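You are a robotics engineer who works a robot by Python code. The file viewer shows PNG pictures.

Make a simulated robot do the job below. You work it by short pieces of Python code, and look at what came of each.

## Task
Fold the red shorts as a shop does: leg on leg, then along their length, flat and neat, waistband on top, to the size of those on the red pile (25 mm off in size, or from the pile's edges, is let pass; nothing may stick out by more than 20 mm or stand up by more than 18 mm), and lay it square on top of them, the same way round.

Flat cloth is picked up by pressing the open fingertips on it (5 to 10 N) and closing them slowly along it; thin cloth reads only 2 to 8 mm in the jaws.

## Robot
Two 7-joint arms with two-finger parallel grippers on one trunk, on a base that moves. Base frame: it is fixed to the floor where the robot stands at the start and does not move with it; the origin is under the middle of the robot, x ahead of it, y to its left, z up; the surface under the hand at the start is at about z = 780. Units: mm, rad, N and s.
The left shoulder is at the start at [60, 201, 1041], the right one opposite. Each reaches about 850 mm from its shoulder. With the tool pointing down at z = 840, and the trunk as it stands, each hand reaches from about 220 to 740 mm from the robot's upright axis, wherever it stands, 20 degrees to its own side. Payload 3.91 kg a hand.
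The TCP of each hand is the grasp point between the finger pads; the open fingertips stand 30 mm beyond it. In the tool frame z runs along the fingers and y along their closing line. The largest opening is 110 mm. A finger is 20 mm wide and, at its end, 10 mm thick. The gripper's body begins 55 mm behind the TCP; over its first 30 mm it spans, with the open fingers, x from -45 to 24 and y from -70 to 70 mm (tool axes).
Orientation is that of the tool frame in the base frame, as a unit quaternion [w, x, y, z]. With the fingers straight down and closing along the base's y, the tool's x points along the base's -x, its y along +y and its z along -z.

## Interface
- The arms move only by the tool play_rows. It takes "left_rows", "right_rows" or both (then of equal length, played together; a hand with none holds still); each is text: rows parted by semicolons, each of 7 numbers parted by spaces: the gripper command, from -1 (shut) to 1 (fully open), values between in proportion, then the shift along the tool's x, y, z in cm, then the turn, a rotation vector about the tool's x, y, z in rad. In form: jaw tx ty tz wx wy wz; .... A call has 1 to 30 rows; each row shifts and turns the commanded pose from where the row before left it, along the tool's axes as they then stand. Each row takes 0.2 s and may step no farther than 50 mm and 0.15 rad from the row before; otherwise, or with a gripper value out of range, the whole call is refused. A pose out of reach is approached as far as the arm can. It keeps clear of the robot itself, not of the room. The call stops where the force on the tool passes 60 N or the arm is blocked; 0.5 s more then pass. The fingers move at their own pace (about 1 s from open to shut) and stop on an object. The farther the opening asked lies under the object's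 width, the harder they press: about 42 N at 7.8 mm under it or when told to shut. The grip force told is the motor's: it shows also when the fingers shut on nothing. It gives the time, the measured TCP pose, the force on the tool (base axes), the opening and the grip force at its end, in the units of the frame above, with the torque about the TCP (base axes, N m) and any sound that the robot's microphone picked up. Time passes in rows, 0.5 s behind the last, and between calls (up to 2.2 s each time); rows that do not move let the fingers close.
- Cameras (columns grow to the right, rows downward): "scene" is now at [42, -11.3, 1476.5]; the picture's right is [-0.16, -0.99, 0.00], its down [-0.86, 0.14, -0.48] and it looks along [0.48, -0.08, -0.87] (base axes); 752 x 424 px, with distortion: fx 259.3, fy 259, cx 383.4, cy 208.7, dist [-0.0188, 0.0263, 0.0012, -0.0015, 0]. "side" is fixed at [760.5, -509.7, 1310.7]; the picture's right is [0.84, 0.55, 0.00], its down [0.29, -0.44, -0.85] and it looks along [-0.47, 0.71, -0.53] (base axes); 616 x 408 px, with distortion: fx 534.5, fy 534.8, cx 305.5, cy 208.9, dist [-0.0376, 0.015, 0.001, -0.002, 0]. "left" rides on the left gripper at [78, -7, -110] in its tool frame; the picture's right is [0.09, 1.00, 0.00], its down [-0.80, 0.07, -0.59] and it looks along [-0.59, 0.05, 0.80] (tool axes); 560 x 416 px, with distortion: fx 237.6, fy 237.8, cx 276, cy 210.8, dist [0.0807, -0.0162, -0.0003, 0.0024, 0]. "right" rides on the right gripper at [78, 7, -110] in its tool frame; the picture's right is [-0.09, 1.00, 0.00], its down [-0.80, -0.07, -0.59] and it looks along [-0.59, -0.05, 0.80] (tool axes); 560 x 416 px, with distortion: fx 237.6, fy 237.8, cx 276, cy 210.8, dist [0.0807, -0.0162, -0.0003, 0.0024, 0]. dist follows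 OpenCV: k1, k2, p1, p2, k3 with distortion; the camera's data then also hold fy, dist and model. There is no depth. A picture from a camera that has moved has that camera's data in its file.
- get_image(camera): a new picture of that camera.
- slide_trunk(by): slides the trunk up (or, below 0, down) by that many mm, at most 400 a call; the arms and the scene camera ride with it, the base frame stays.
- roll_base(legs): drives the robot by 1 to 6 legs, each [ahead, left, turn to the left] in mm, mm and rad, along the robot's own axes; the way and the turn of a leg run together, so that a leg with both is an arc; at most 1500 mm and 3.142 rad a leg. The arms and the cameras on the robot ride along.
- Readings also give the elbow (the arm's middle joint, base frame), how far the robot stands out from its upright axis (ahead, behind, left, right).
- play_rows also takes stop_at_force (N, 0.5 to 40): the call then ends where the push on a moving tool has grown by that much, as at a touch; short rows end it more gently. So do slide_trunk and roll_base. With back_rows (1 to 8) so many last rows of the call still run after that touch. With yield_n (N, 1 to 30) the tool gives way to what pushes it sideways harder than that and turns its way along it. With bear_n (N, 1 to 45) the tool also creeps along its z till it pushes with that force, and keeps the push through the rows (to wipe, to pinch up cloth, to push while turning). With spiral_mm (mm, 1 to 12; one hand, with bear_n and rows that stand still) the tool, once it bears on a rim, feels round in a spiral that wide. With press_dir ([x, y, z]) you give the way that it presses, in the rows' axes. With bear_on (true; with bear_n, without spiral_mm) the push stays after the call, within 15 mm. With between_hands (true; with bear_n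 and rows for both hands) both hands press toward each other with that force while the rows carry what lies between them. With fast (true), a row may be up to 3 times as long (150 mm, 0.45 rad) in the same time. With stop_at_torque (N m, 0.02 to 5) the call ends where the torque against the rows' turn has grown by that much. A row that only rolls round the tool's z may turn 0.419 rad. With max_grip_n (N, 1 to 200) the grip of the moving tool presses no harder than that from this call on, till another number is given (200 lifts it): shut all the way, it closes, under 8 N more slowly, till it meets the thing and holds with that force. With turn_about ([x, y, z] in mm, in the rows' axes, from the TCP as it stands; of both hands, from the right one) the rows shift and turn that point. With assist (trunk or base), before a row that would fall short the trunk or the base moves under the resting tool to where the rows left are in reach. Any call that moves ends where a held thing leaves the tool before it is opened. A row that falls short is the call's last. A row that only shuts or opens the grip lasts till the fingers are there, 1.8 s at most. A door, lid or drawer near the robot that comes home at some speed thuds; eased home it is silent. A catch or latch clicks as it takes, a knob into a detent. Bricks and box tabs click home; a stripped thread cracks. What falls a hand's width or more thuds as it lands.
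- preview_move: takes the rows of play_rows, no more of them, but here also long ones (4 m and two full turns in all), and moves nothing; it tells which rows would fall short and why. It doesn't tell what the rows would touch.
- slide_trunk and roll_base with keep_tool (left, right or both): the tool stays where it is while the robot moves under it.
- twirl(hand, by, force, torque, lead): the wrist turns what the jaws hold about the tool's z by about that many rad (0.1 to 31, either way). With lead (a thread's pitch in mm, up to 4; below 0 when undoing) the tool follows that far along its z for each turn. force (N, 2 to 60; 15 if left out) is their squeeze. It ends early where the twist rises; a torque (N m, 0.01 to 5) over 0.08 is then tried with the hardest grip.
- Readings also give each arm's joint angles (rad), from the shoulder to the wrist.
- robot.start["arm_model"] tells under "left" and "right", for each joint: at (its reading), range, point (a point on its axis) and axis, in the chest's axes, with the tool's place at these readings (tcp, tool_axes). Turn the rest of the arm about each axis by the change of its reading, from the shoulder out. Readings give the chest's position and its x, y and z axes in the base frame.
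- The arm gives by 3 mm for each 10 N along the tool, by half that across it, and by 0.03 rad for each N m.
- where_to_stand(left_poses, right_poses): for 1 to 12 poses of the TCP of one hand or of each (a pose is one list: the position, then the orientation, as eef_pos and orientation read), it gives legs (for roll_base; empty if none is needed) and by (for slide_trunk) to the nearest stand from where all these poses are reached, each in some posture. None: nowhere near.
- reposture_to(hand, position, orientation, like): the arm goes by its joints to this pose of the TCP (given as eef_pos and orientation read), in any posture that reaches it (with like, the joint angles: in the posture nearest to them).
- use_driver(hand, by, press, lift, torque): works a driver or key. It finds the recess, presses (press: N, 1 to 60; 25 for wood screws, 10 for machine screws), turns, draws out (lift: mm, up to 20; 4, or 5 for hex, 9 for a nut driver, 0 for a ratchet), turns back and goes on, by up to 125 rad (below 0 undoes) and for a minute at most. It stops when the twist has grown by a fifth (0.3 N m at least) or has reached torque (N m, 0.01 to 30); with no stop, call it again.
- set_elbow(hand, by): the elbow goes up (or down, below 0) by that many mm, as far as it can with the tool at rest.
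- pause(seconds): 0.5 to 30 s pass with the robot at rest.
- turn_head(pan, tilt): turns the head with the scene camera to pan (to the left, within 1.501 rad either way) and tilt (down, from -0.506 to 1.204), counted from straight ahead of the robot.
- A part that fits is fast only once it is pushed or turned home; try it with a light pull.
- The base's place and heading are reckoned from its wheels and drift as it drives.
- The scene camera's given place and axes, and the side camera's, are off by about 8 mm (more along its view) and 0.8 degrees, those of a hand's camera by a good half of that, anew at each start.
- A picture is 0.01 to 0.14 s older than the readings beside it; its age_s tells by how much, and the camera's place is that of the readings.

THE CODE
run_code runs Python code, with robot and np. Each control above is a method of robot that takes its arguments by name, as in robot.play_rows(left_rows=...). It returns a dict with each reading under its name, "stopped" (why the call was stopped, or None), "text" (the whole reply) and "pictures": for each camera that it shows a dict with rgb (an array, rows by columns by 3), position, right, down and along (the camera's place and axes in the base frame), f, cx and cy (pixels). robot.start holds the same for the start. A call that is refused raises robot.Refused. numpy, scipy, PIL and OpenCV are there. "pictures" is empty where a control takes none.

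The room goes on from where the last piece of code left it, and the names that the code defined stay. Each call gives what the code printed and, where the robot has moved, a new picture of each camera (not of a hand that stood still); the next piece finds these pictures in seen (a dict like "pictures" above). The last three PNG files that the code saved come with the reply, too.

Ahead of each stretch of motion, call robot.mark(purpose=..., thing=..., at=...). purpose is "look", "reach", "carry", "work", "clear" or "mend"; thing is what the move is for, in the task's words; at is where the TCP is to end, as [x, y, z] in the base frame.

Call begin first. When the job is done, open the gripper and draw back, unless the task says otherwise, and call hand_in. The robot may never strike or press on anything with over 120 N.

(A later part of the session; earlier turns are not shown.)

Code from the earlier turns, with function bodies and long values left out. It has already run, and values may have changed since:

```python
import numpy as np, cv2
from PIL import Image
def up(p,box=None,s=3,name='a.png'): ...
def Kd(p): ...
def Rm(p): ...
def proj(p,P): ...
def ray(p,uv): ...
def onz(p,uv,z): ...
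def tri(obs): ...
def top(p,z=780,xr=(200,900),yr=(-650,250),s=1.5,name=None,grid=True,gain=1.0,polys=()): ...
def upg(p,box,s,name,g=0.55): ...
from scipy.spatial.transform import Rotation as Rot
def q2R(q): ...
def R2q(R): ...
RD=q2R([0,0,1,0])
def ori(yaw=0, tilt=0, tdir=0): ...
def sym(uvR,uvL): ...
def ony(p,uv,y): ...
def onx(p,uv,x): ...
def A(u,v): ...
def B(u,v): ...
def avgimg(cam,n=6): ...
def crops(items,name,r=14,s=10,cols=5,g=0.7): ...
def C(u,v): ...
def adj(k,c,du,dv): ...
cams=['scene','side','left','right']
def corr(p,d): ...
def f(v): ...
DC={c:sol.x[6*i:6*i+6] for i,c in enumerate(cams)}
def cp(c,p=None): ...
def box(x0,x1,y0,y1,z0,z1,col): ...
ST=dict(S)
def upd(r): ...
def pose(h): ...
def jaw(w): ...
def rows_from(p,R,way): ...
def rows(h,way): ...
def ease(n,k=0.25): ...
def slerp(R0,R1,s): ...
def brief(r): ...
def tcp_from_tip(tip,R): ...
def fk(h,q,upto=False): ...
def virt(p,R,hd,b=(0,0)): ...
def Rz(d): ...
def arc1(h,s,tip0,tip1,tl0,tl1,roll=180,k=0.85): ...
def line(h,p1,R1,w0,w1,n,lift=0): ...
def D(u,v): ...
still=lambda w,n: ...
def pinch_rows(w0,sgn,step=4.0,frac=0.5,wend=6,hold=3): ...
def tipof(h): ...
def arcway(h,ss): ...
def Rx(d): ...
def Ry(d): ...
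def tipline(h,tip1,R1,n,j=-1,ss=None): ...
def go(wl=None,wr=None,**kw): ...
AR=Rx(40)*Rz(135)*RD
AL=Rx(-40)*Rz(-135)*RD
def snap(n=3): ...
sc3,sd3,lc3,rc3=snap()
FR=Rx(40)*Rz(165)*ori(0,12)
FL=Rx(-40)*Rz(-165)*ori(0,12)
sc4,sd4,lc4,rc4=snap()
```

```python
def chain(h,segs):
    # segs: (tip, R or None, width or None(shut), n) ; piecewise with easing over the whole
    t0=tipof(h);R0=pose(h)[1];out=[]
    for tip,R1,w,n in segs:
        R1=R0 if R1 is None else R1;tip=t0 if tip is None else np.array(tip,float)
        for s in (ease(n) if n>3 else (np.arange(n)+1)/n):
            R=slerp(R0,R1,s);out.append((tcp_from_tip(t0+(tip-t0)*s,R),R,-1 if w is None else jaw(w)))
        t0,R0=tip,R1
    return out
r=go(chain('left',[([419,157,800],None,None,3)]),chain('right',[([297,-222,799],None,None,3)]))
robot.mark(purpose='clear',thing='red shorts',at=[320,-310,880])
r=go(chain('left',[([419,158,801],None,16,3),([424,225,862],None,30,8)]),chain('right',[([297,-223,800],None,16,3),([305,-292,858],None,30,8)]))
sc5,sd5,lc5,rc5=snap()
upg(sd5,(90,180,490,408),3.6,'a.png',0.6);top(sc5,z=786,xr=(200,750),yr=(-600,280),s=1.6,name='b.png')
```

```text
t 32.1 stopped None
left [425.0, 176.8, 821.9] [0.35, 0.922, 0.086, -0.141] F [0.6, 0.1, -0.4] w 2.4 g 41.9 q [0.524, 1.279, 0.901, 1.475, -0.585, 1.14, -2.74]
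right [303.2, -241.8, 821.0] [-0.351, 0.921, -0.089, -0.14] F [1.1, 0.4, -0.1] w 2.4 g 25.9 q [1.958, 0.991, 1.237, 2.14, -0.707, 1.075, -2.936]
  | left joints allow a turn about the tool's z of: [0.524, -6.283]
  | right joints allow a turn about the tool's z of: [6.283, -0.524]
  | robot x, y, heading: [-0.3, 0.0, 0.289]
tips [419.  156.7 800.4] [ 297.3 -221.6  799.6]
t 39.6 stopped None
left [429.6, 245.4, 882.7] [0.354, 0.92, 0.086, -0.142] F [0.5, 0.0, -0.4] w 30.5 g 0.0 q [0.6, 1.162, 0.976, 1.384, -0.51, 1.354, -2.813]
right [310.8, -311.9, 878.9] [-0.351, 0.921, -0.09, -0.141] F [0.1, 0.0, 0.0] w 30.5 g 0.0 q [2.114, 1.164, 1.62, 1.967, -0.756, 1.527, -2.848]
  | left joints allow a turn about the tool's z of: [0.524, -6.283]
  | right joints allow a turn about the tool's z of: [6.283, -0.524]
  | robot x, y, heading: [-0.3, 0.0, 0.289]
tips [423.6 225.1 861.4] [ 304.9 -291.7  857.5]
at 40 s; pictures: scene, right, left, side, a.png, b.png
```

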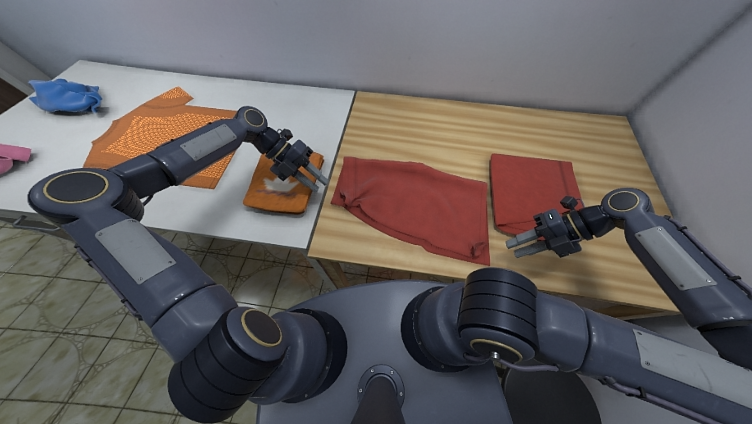

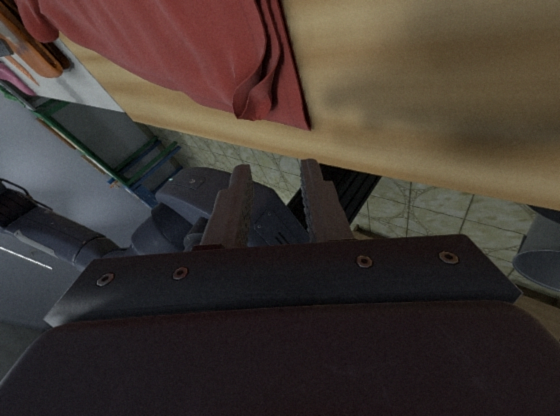

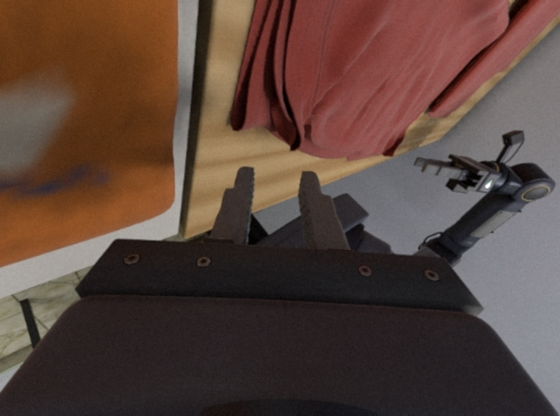

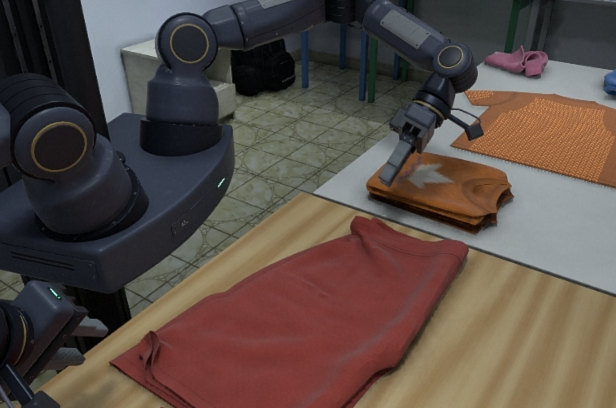

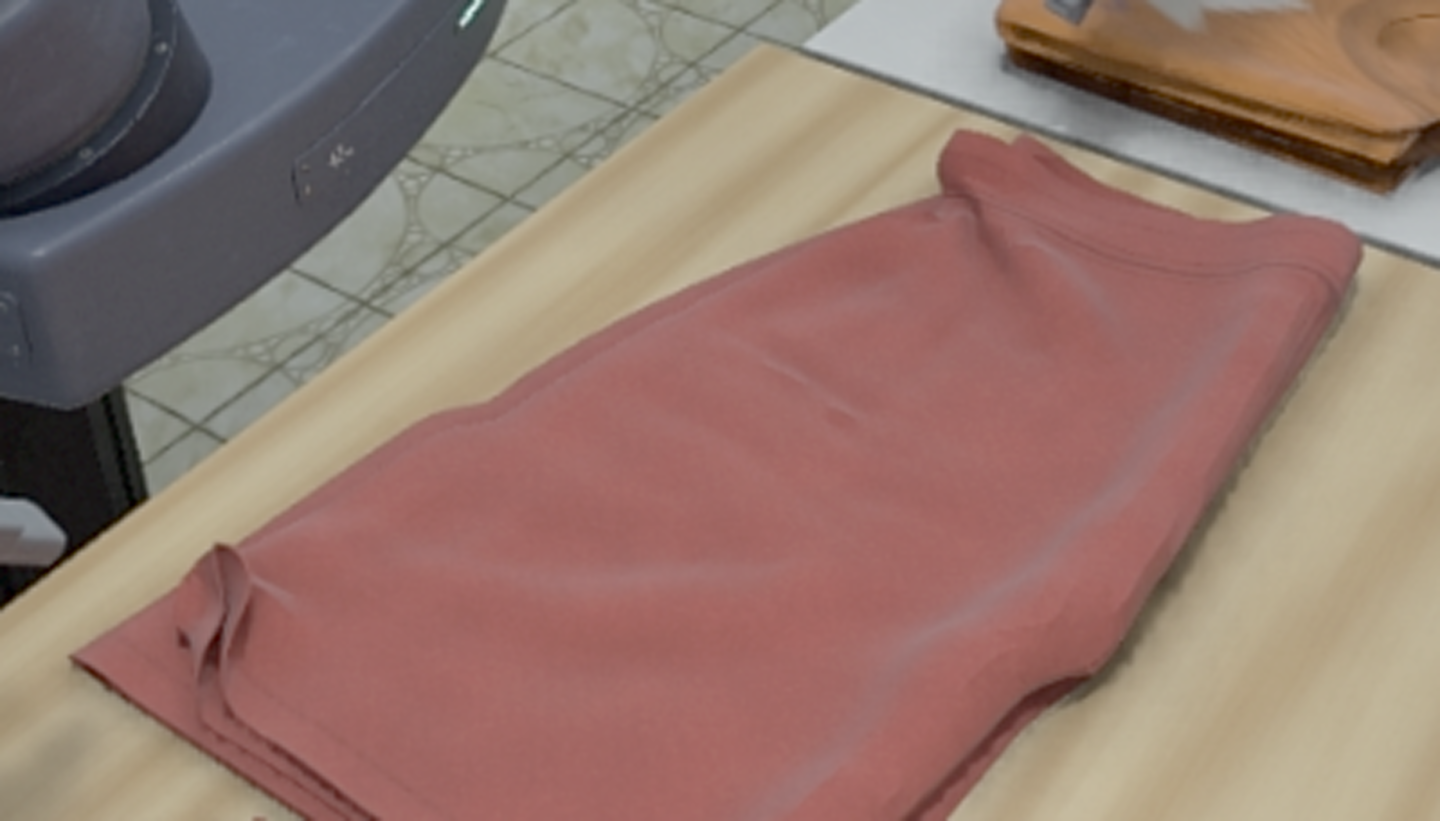

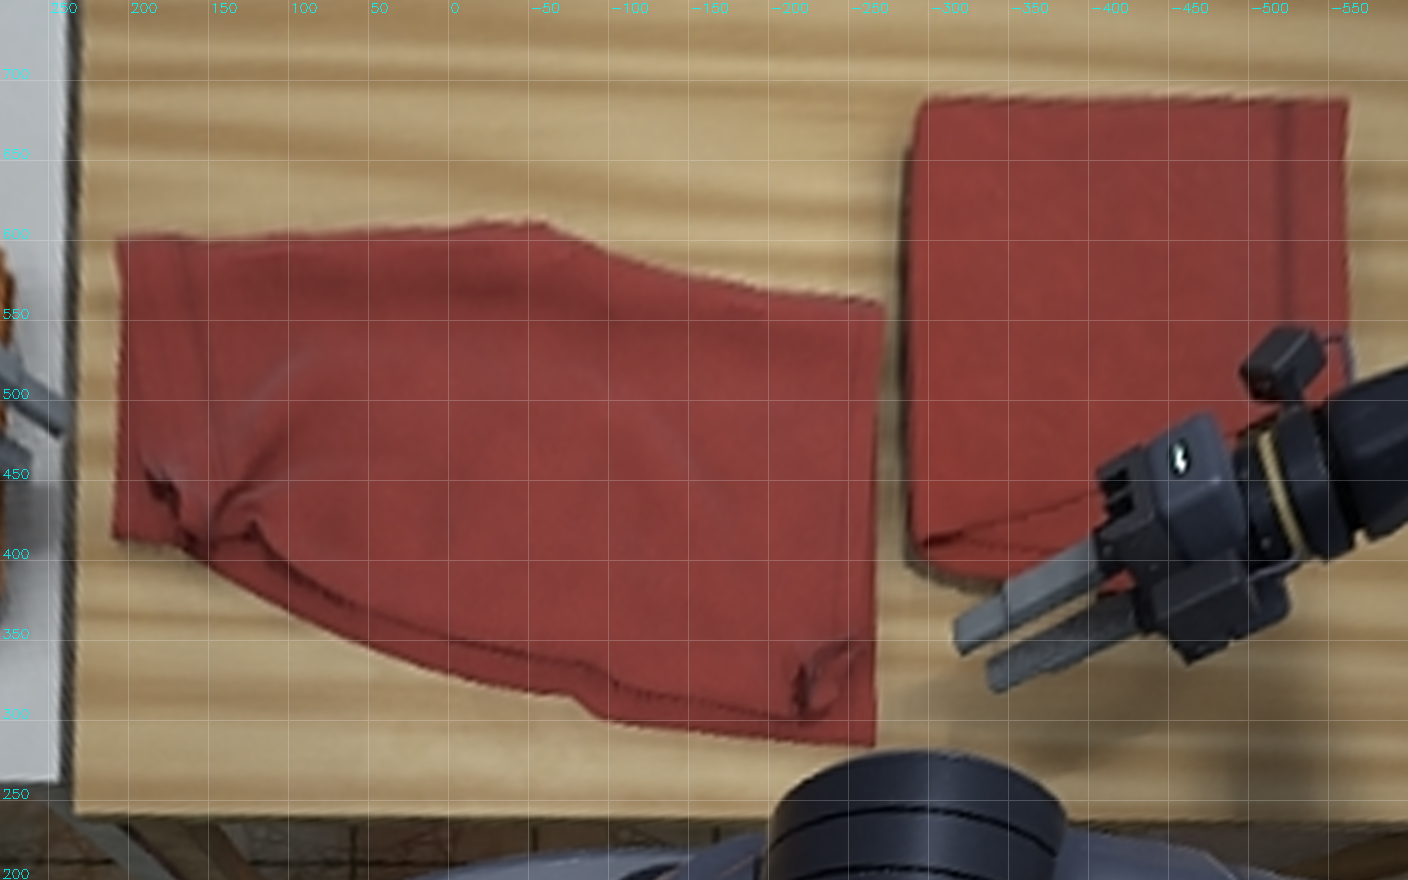

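```python
upg(rc5,(170,0,370,150),7,'a.png',0.55);upg(lc5,(200,0,420,180),6,'b.png',0.55)
im1=cv2.resize(sd5['rgb'][300:400,95:215],None,fx=6,fy=6,interpolation=cv2.INTER_CUBIC);im2=cv2.resize(sd5['rgb'][190:290,330:450],None,fx=6,fy=6,interpolation=cv2.INTER_CUBIC)
im3=cv2.resize(sc5['rgb'][222:272,445:505],None,fx=12,fy=12,interpolation=cv2.INTER_CUBIC);im4=cv2.resize(sc5['rgb'][172:222,322:382],None,fx=12,fy=12,interpolation=cv2.INTER_CUBIC)
Image.fromarray((255*(np.vstack([np.hstack([im1,im2]),np.hstack([im3,im4])])/255.)**0.6).astype(np.uint8)).save('c.png')
```

```text
at 40 s; pictures: a.png, b.png, c.png
```

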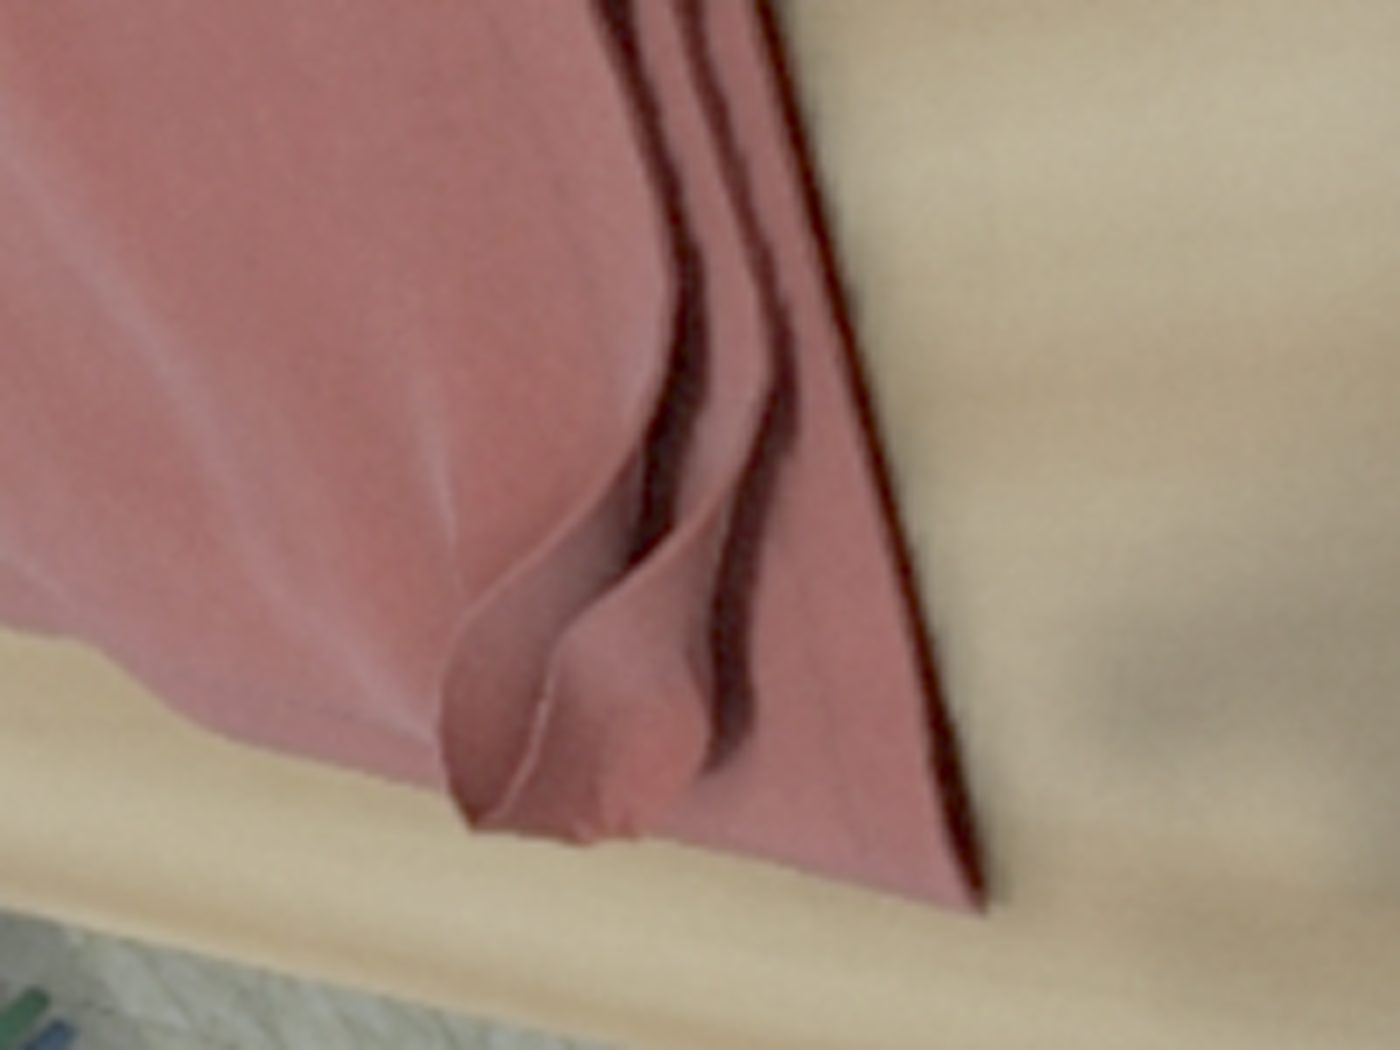

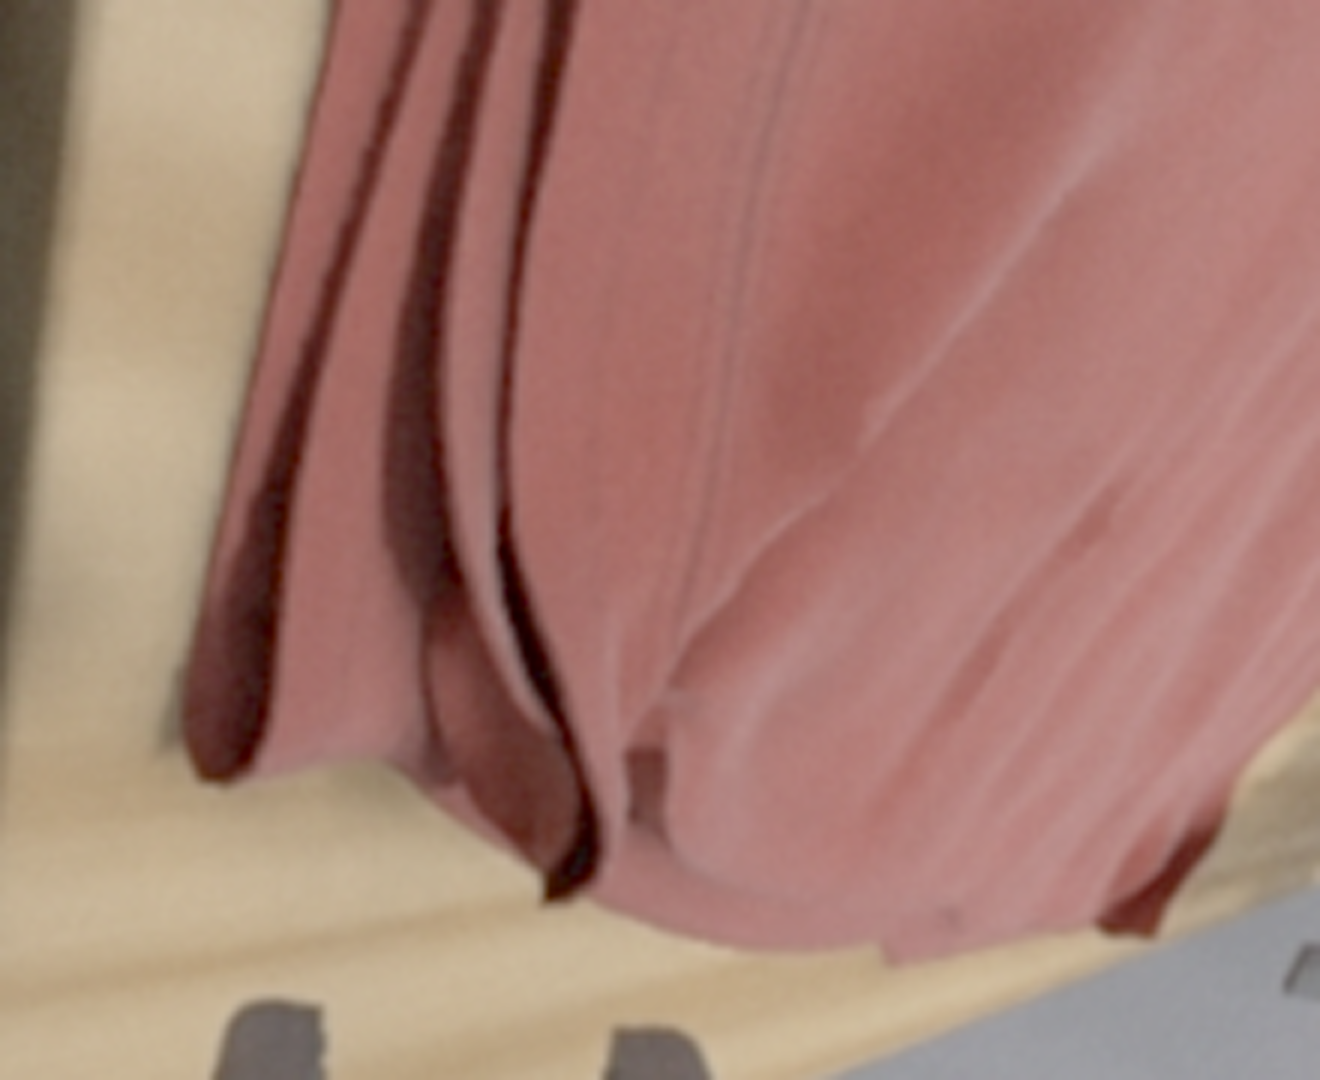

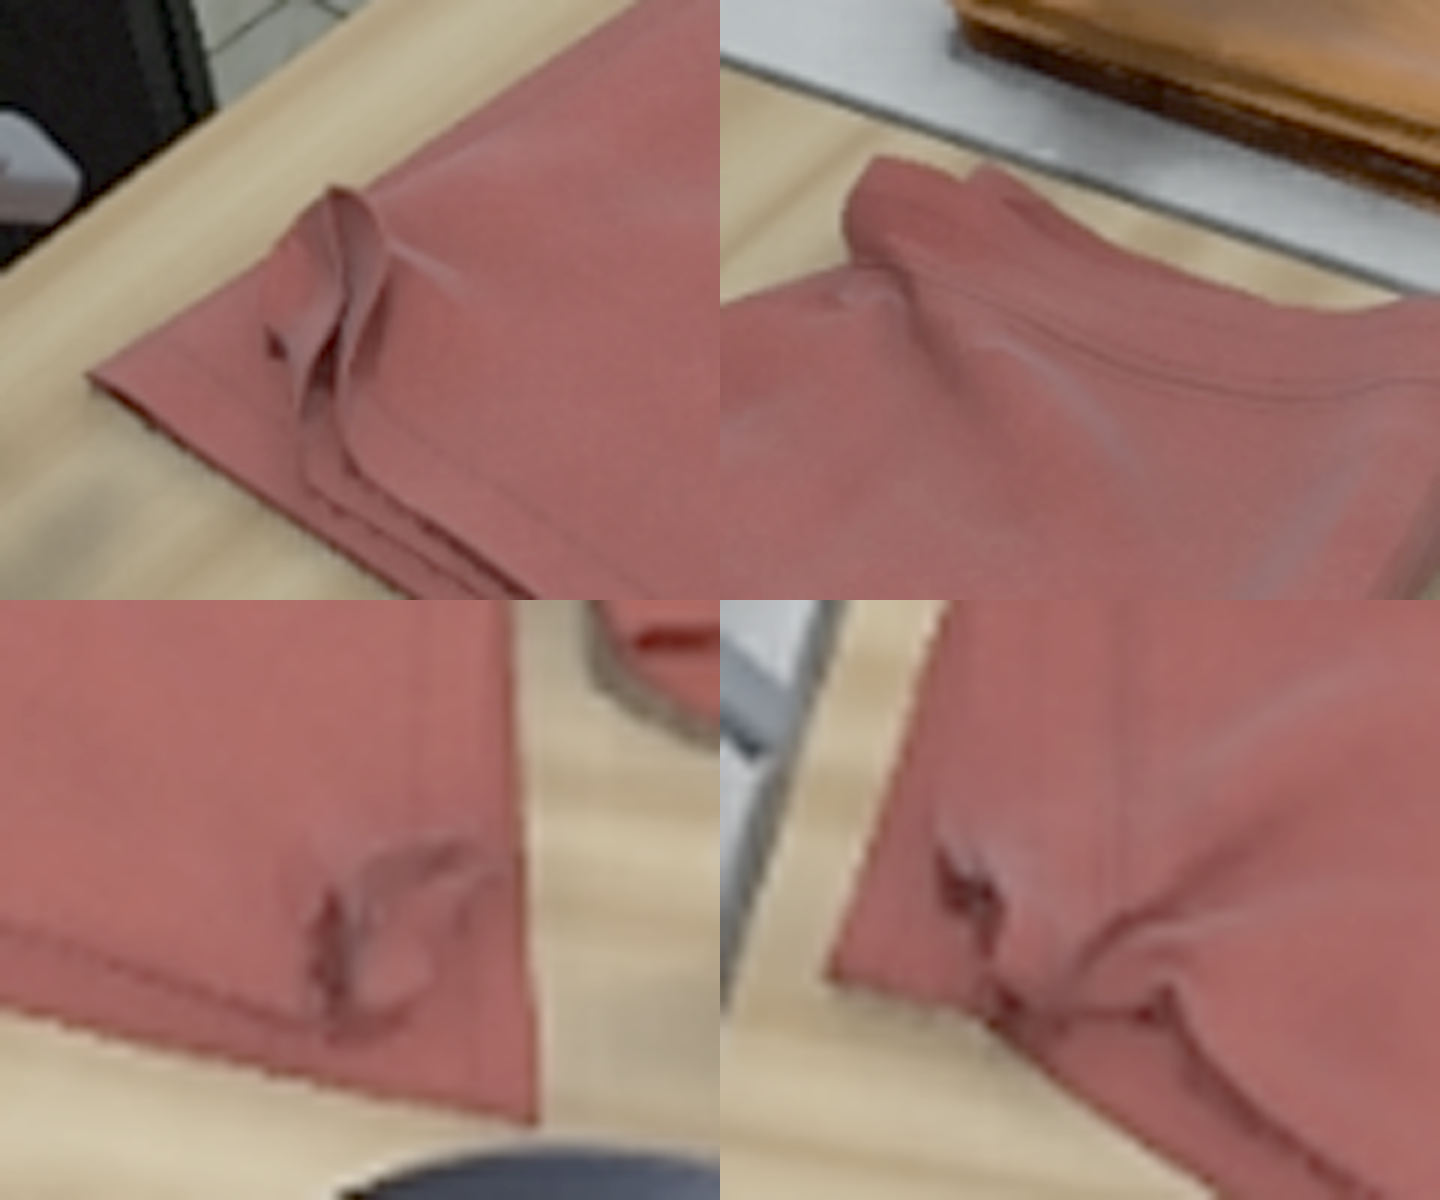

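```python
def Z(x0,y0,s): return lambda u,v:[x0+(u+.5)/s-.5,y0+(v+.5)/s-.5]
zr=Z(170,0,7);zl=Z(200,0,6);s1=Z(95,300,6);s2=Z(330,190,6);c1=Z(445,222,12);c2=Z(322,172,12);sa=Z(90,180,3.6)
print('hem top corner',tri([(rc5,zr(475,828)),(sd5,s1(333,187))]))
print('hem low corner',tri([(rc5,zr(985,910)),(sd5,s1(88,375)),(sc5,c1(537,522))]))
print('waist top corner',tri([(lc5,zl(548,900)),(sd5,s2(878-720,157))]))
print('waist low corner',tri([(lc5,zl(215,782)),(sd5,s2(980-720,163)),(sc5,c2(825-720,975-600))]))
print('crotch',tri([(sd5,sa(1095,676)),(sc5,[424,163])]))
print('waist fold',tri([(sd5,sa(1340,222)),(sc5,[344.5,156.5])]))
upg(sc5,(320,140,500,275),8,'a.png',0.7);upg(lc5,(200,0,560,200),4,'b.png',0.55)
```

```text
hem top corner (array([ 311.70025511, -211.77649576,  813.70970775]), [array([-0.2,  1.2]), array([0.4, 0.7])])
hem low corner (array([ 285.09585055, -264.71248095,  785.99294405]), [array([-1.5,  1.3]), array([-1.4,  1.6]), array([-0.6, -0.2])])
waist top corner (array([403.16338995, 160.35955752, 820.73884005]), [array([0.2, 2.7]), array([0.8, 1.2])])
waist low corner (array([411.23707874, 208.14947684, 794.57911591]), [array([0.9, 3.7]), array([0.5, 1.7]), array([-0.4, -0.3])])
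crotch (array([594.73837341, -70.11762325, 797.64685919]), [array([ 5. , -2.8]), array([1.3, 1.7])])
waist fold (array([574.33054126, 194.86376635, 818.24627659]), [array([ 0., -0.]), array([-0.,  0.])])
at 40 s; pictures: a.png, b.png
```

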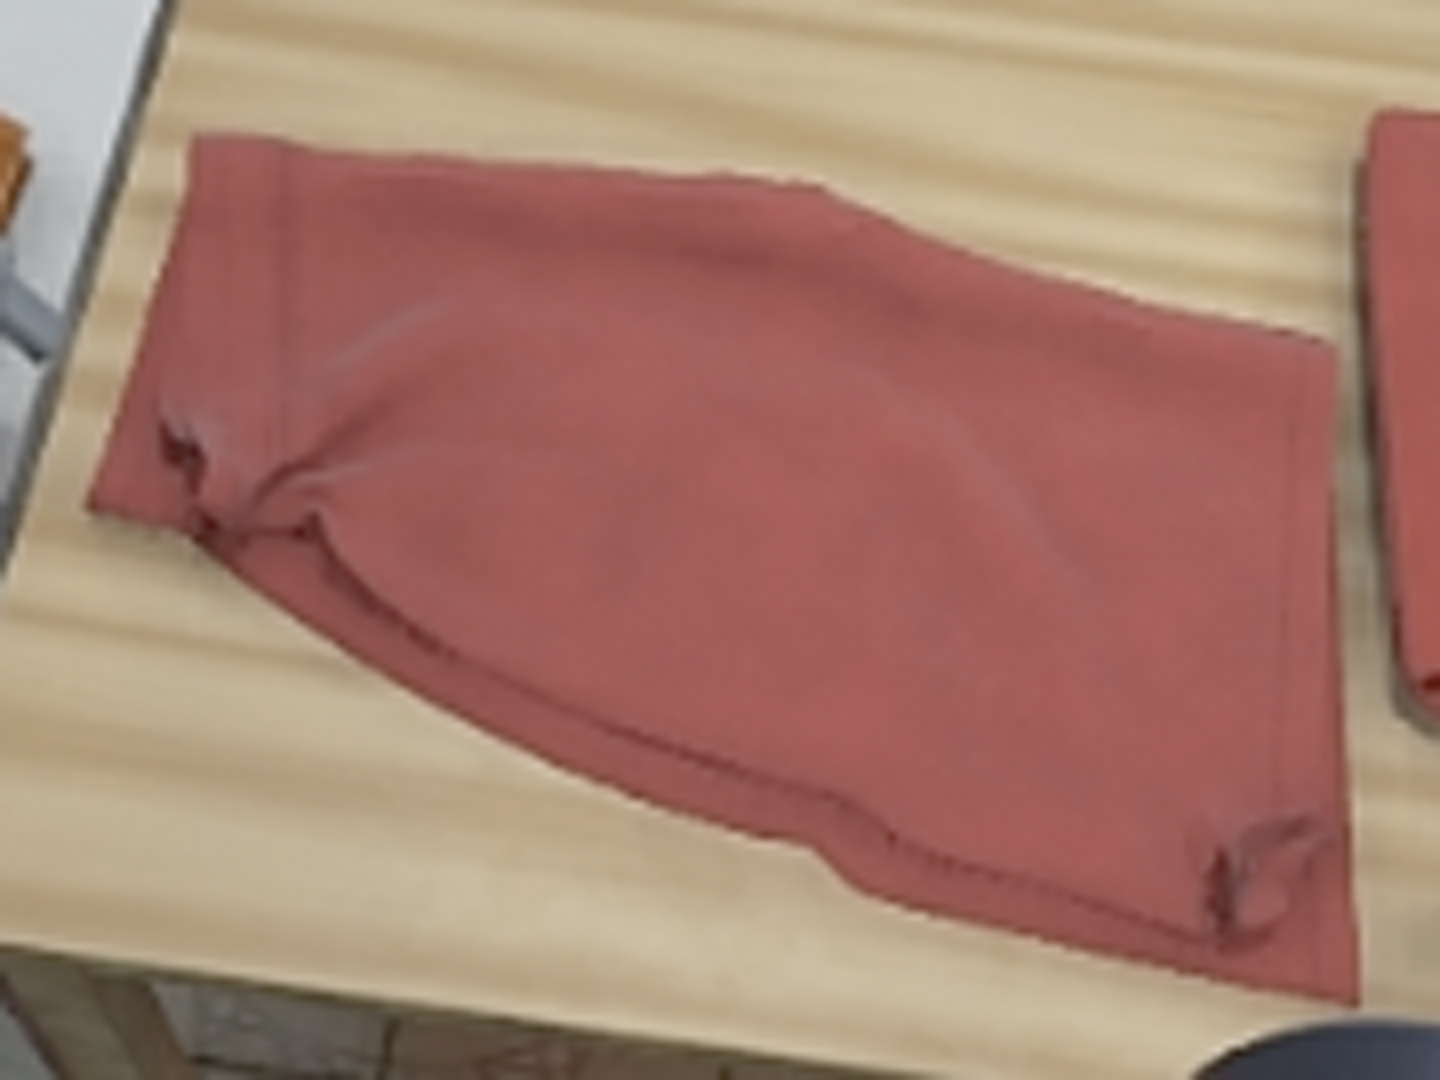

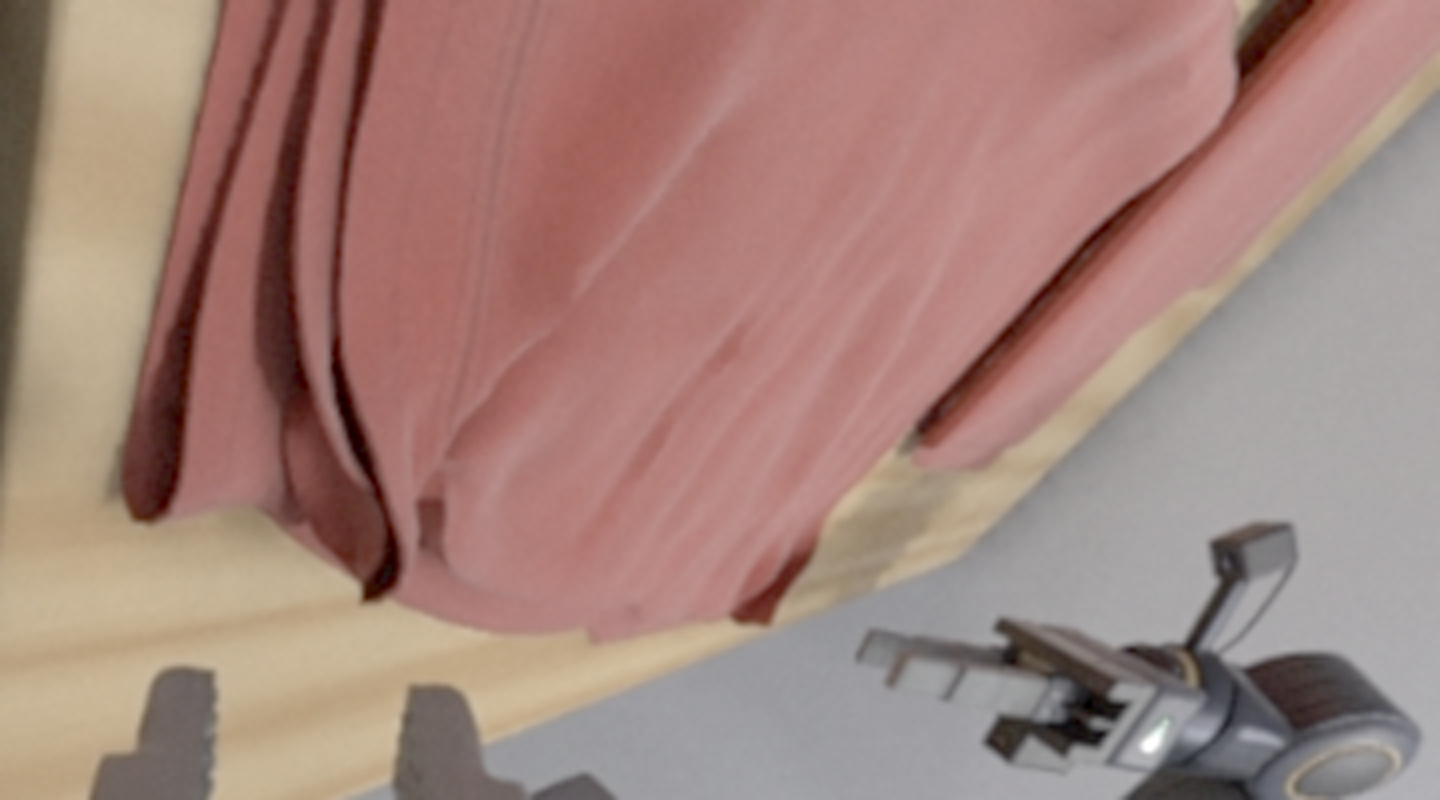

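```python
def lowpt(R,w):
    c=[np.array([0,s*(w/2+10),30.]) for s in(1,-1)];return min(c,key=lambda v:R.apply(v)[2])
def spline(pts,n,k=0.2):
    from scipy.interpolate import PchipInterpolator
    pts=np.array(pts,float);d=np.r_[0,np.cumsum(np.linalg.norm(np.diff(pts,axis=0),axis=1))]
    return PchipInterpolator(d/d[-1],pts)(ease(n,k))
def epath(h,R1,w,pts,n,nrot=None,k=0.2):
    # path of the low fingertip edge; turn to R1 over the first nrot rows
    p0,R0=pose(h);e=lowpt(R1,w);P=spline([p0+R0.apply(e)]+list(pts),n,k);nrot=nrot or n
    return [(P[i]-slerp(R0,R1,min(1,(i+1)/nrot)).apply(e),slerp(R0,R1,min(1,(i+1)/nrot)),jaw(w)) for i in range(n)]
SR=Rz(-6)*Rx(38)*Rz(180)*RD;SL=Rz(6)*Rx(-38)*Rz(-180)*RD
robot.mark(purpose='mend',thing='curled corners of the red shorts',at=[305,-290,820])
wl=epath('left',SL,30,[[428,165,845],[430,112,822],[430,100,797]],9,6);wr=epath('right',SR,30,[[312,-225,835],[315,-178,812],[315,-168,791]],9,6)
def ext(way,R,w,pts,n):
    e=lowpt(R,w);P=spline([way[-1][0]+R.apply(e)]+list(pts),n,0.12);return way+[(p-R.apply(e),R,jaw(w)) for p in P]
wl=ext(wl,SL,30,[[428,150,794],[424,205,792],[424,226,796],[424,240,830]],15);wr=ext(wr,SR,30,[[311,-215,789],[304,-262,788],[302,-282,792],[302,-296,826]],15)
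r=go(wl,wr)
sc6,sd6,lc6,rc6=snap()
upg(sd6,(90,180,490,408),3.6,'a.png',0.6);top(sc6,z=786,xr=(200,750),yr=(-600,280),s=1.6,name='b.png')
```

```text
t 45.6 stopped None
left [424.2, 238.5, 869.1] [0.324, 0.945, 0.048, 0.016] F [0.5, 0.2, -0.4] w 30.5 g 0.1 q [0.712, 1.077, 1.007, 1.662, -0.67, 0.976, -2.857]
right [302.9, -294.9, 864.4] [-0.326, 0.944, -0.049, 0.018] F [-0.2, -0.1, 0.1] w 30.5 g 0.2 q [2.238, 1.531, 1.878, 2.185, -1.086, 1.55, -2.786]
  | left joints allow a turn about the tool's z of: [0.349, -6.283]
  | right joints allow a turn about the tool's z of: [5.76, -0.349]
  | robot x, y, heading: [-0.3, 0.0, 0.289]
tips [426.  220.2 845.4] [ 304.9 -276.5  840.8]
at 46 s; pictures: scene, right, left, side, a.png, b.png
```

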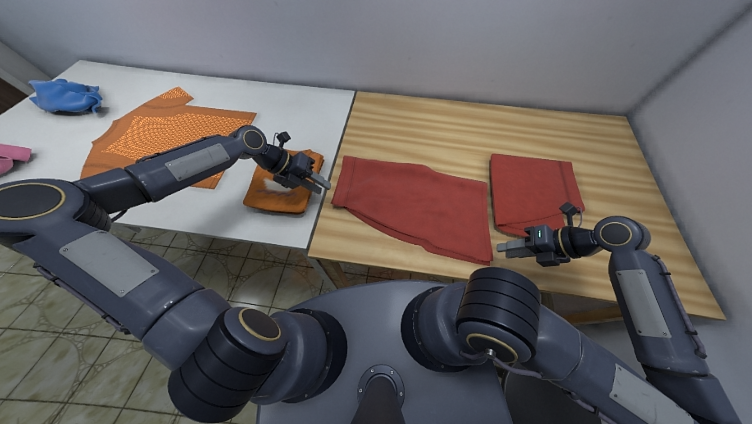

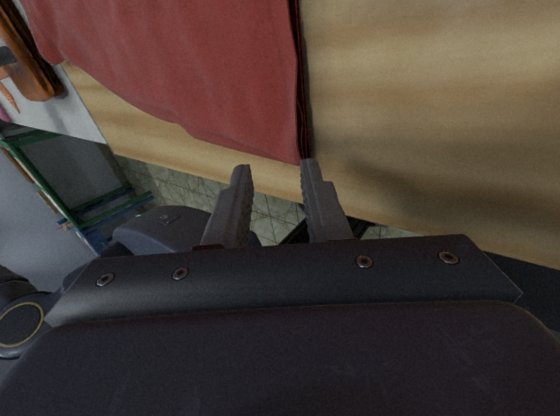

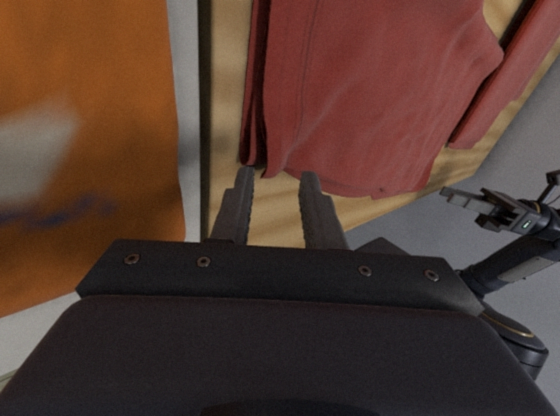

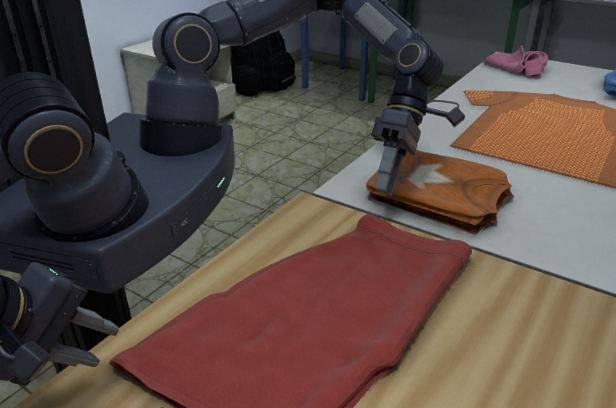

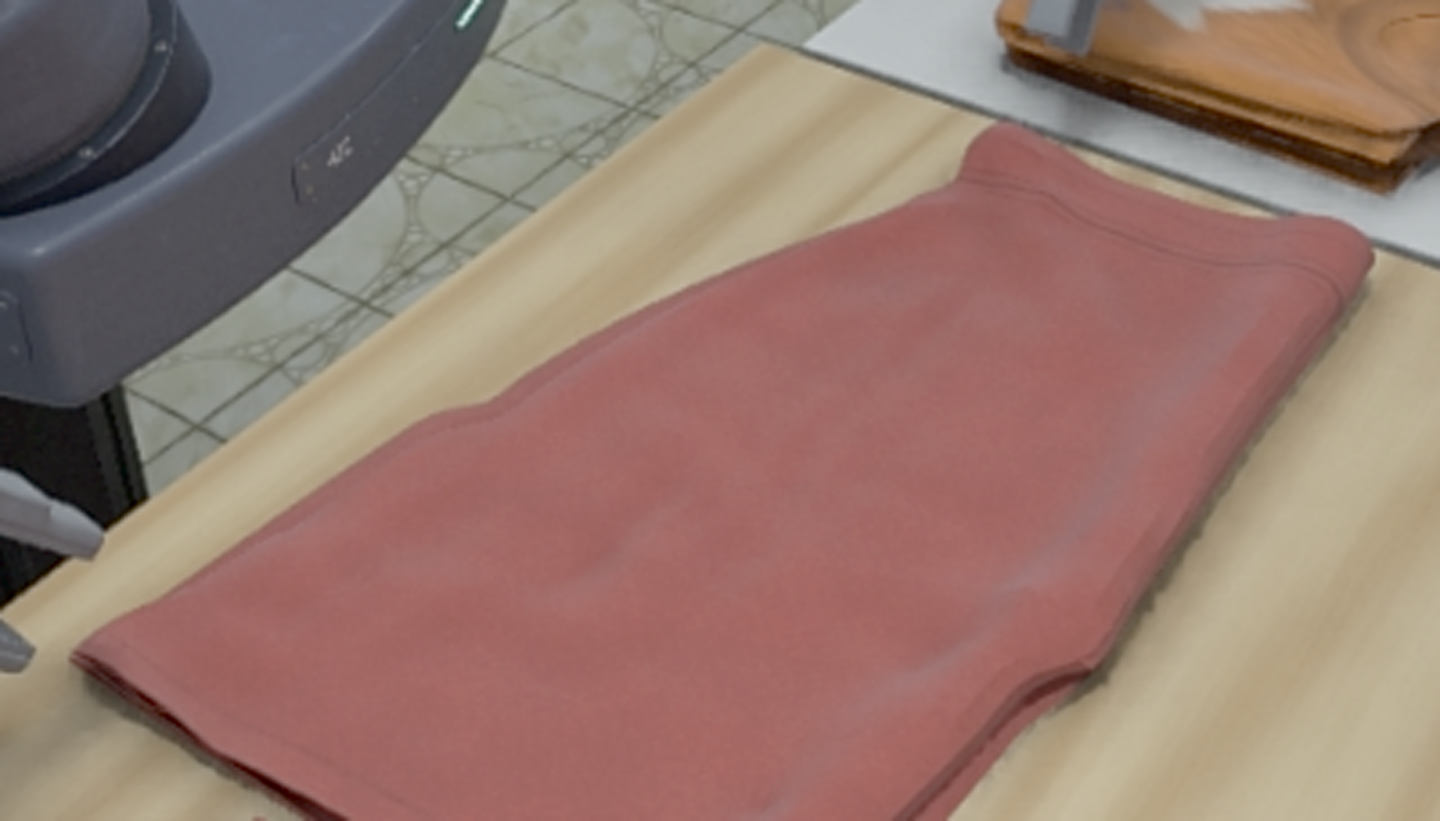

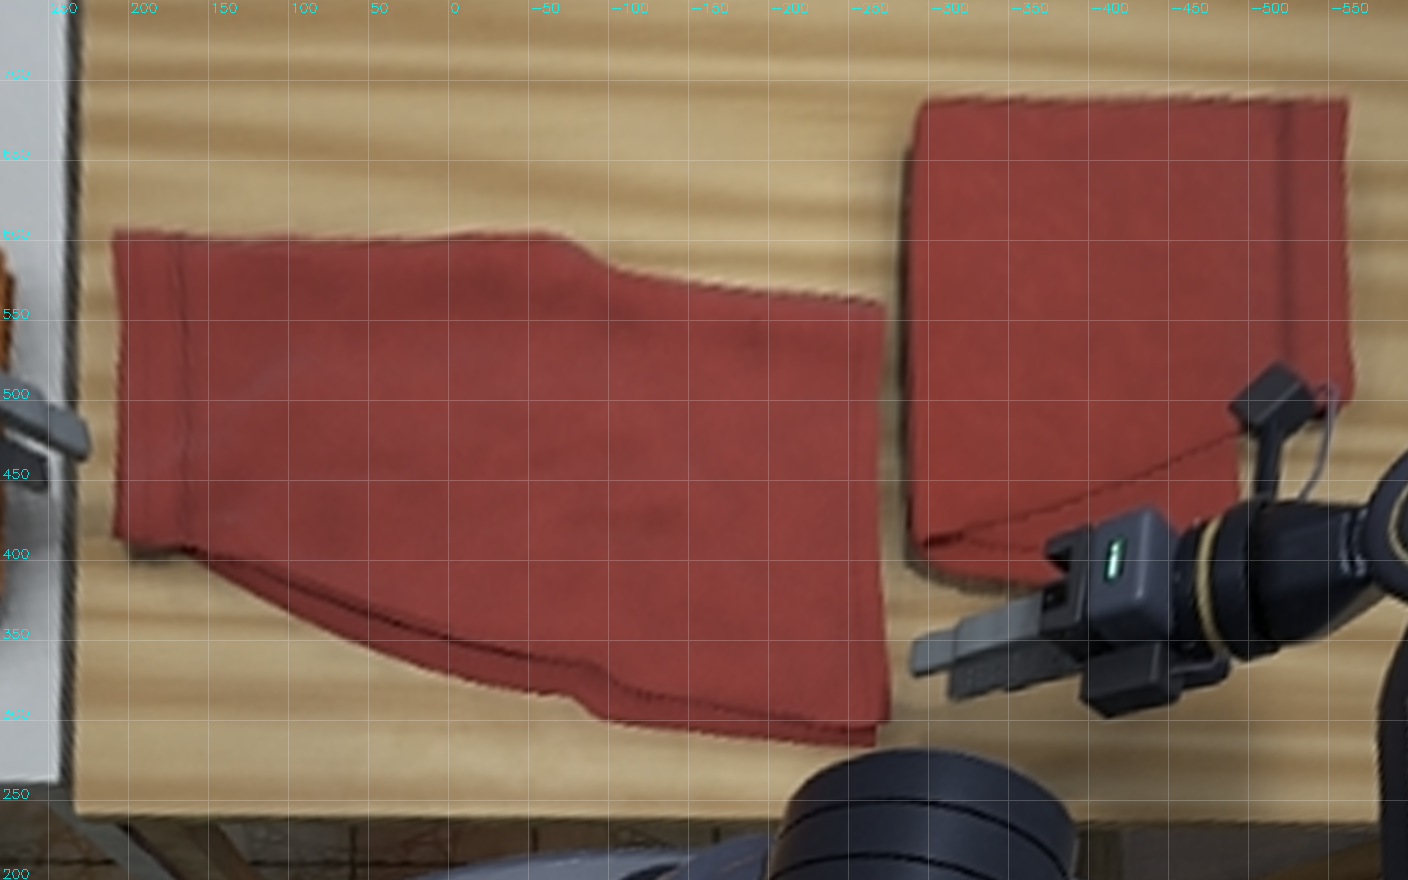

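```python
print(ST['left_elbow'],ST['right_elbow'],ST['stands out'],ST['chest position'])
def draw(p,pts,box,s,name,g=0.6,lines=()):
    im=p['rgb'][box[1]:box[3],box[0]:box[2]];im=(255*(im/255.)**g).astype(np.uint8);im=cv2.resize(im,None,fx=s,fy=s,interpolation=cv2.INTER_CUBIC)
    f=lambda P:((proj(p,P)-box[:2]+.5)*s-.5).round().astype(np.int32)
    for P in pts: cv2.drawMarker(im,tuple(int(a) for a in f(P)[0]),(0,255,0),cv2.MARKER_CROSS,10,1)
    for L,col in lines:
        L=np.array(L,float);L=np.vstack([np.linspace(L[i],L[i+1],8) for i in range(len(L)-1)]);q=f(L);q=q[q[:,0]>-900]
        if len(q)>1: cv2.polylines(im,[q],False,col,1)
    if name: Image.fromarray(im).save(name)
    return im
gl=[([[x,205,780],[x,205,820]],(0,255,255)) for x in(400,410,580,590,600)]+[([[390,205,z],[610,205,z]],(255,255,0)) for z in(780,800,820)]
draw(sd6,[],(340,195,490,295),9,'a.png',lines=gl);draw(lc6,[],(200,0,560,220),4,'b.png',0.55,lines=gl);draw(sc6,[],(320,145,400,225),12,'c.png',lines=gl)
```

```text
[147.0, 502.1, 1125.0] [-12.0, -479.0, 963.0] [590.0, 290.0, 520.0, 540.0] [1.2, -0.2, 1041.2]
at 46 s; pictures: a.png, b.png, c.png
```

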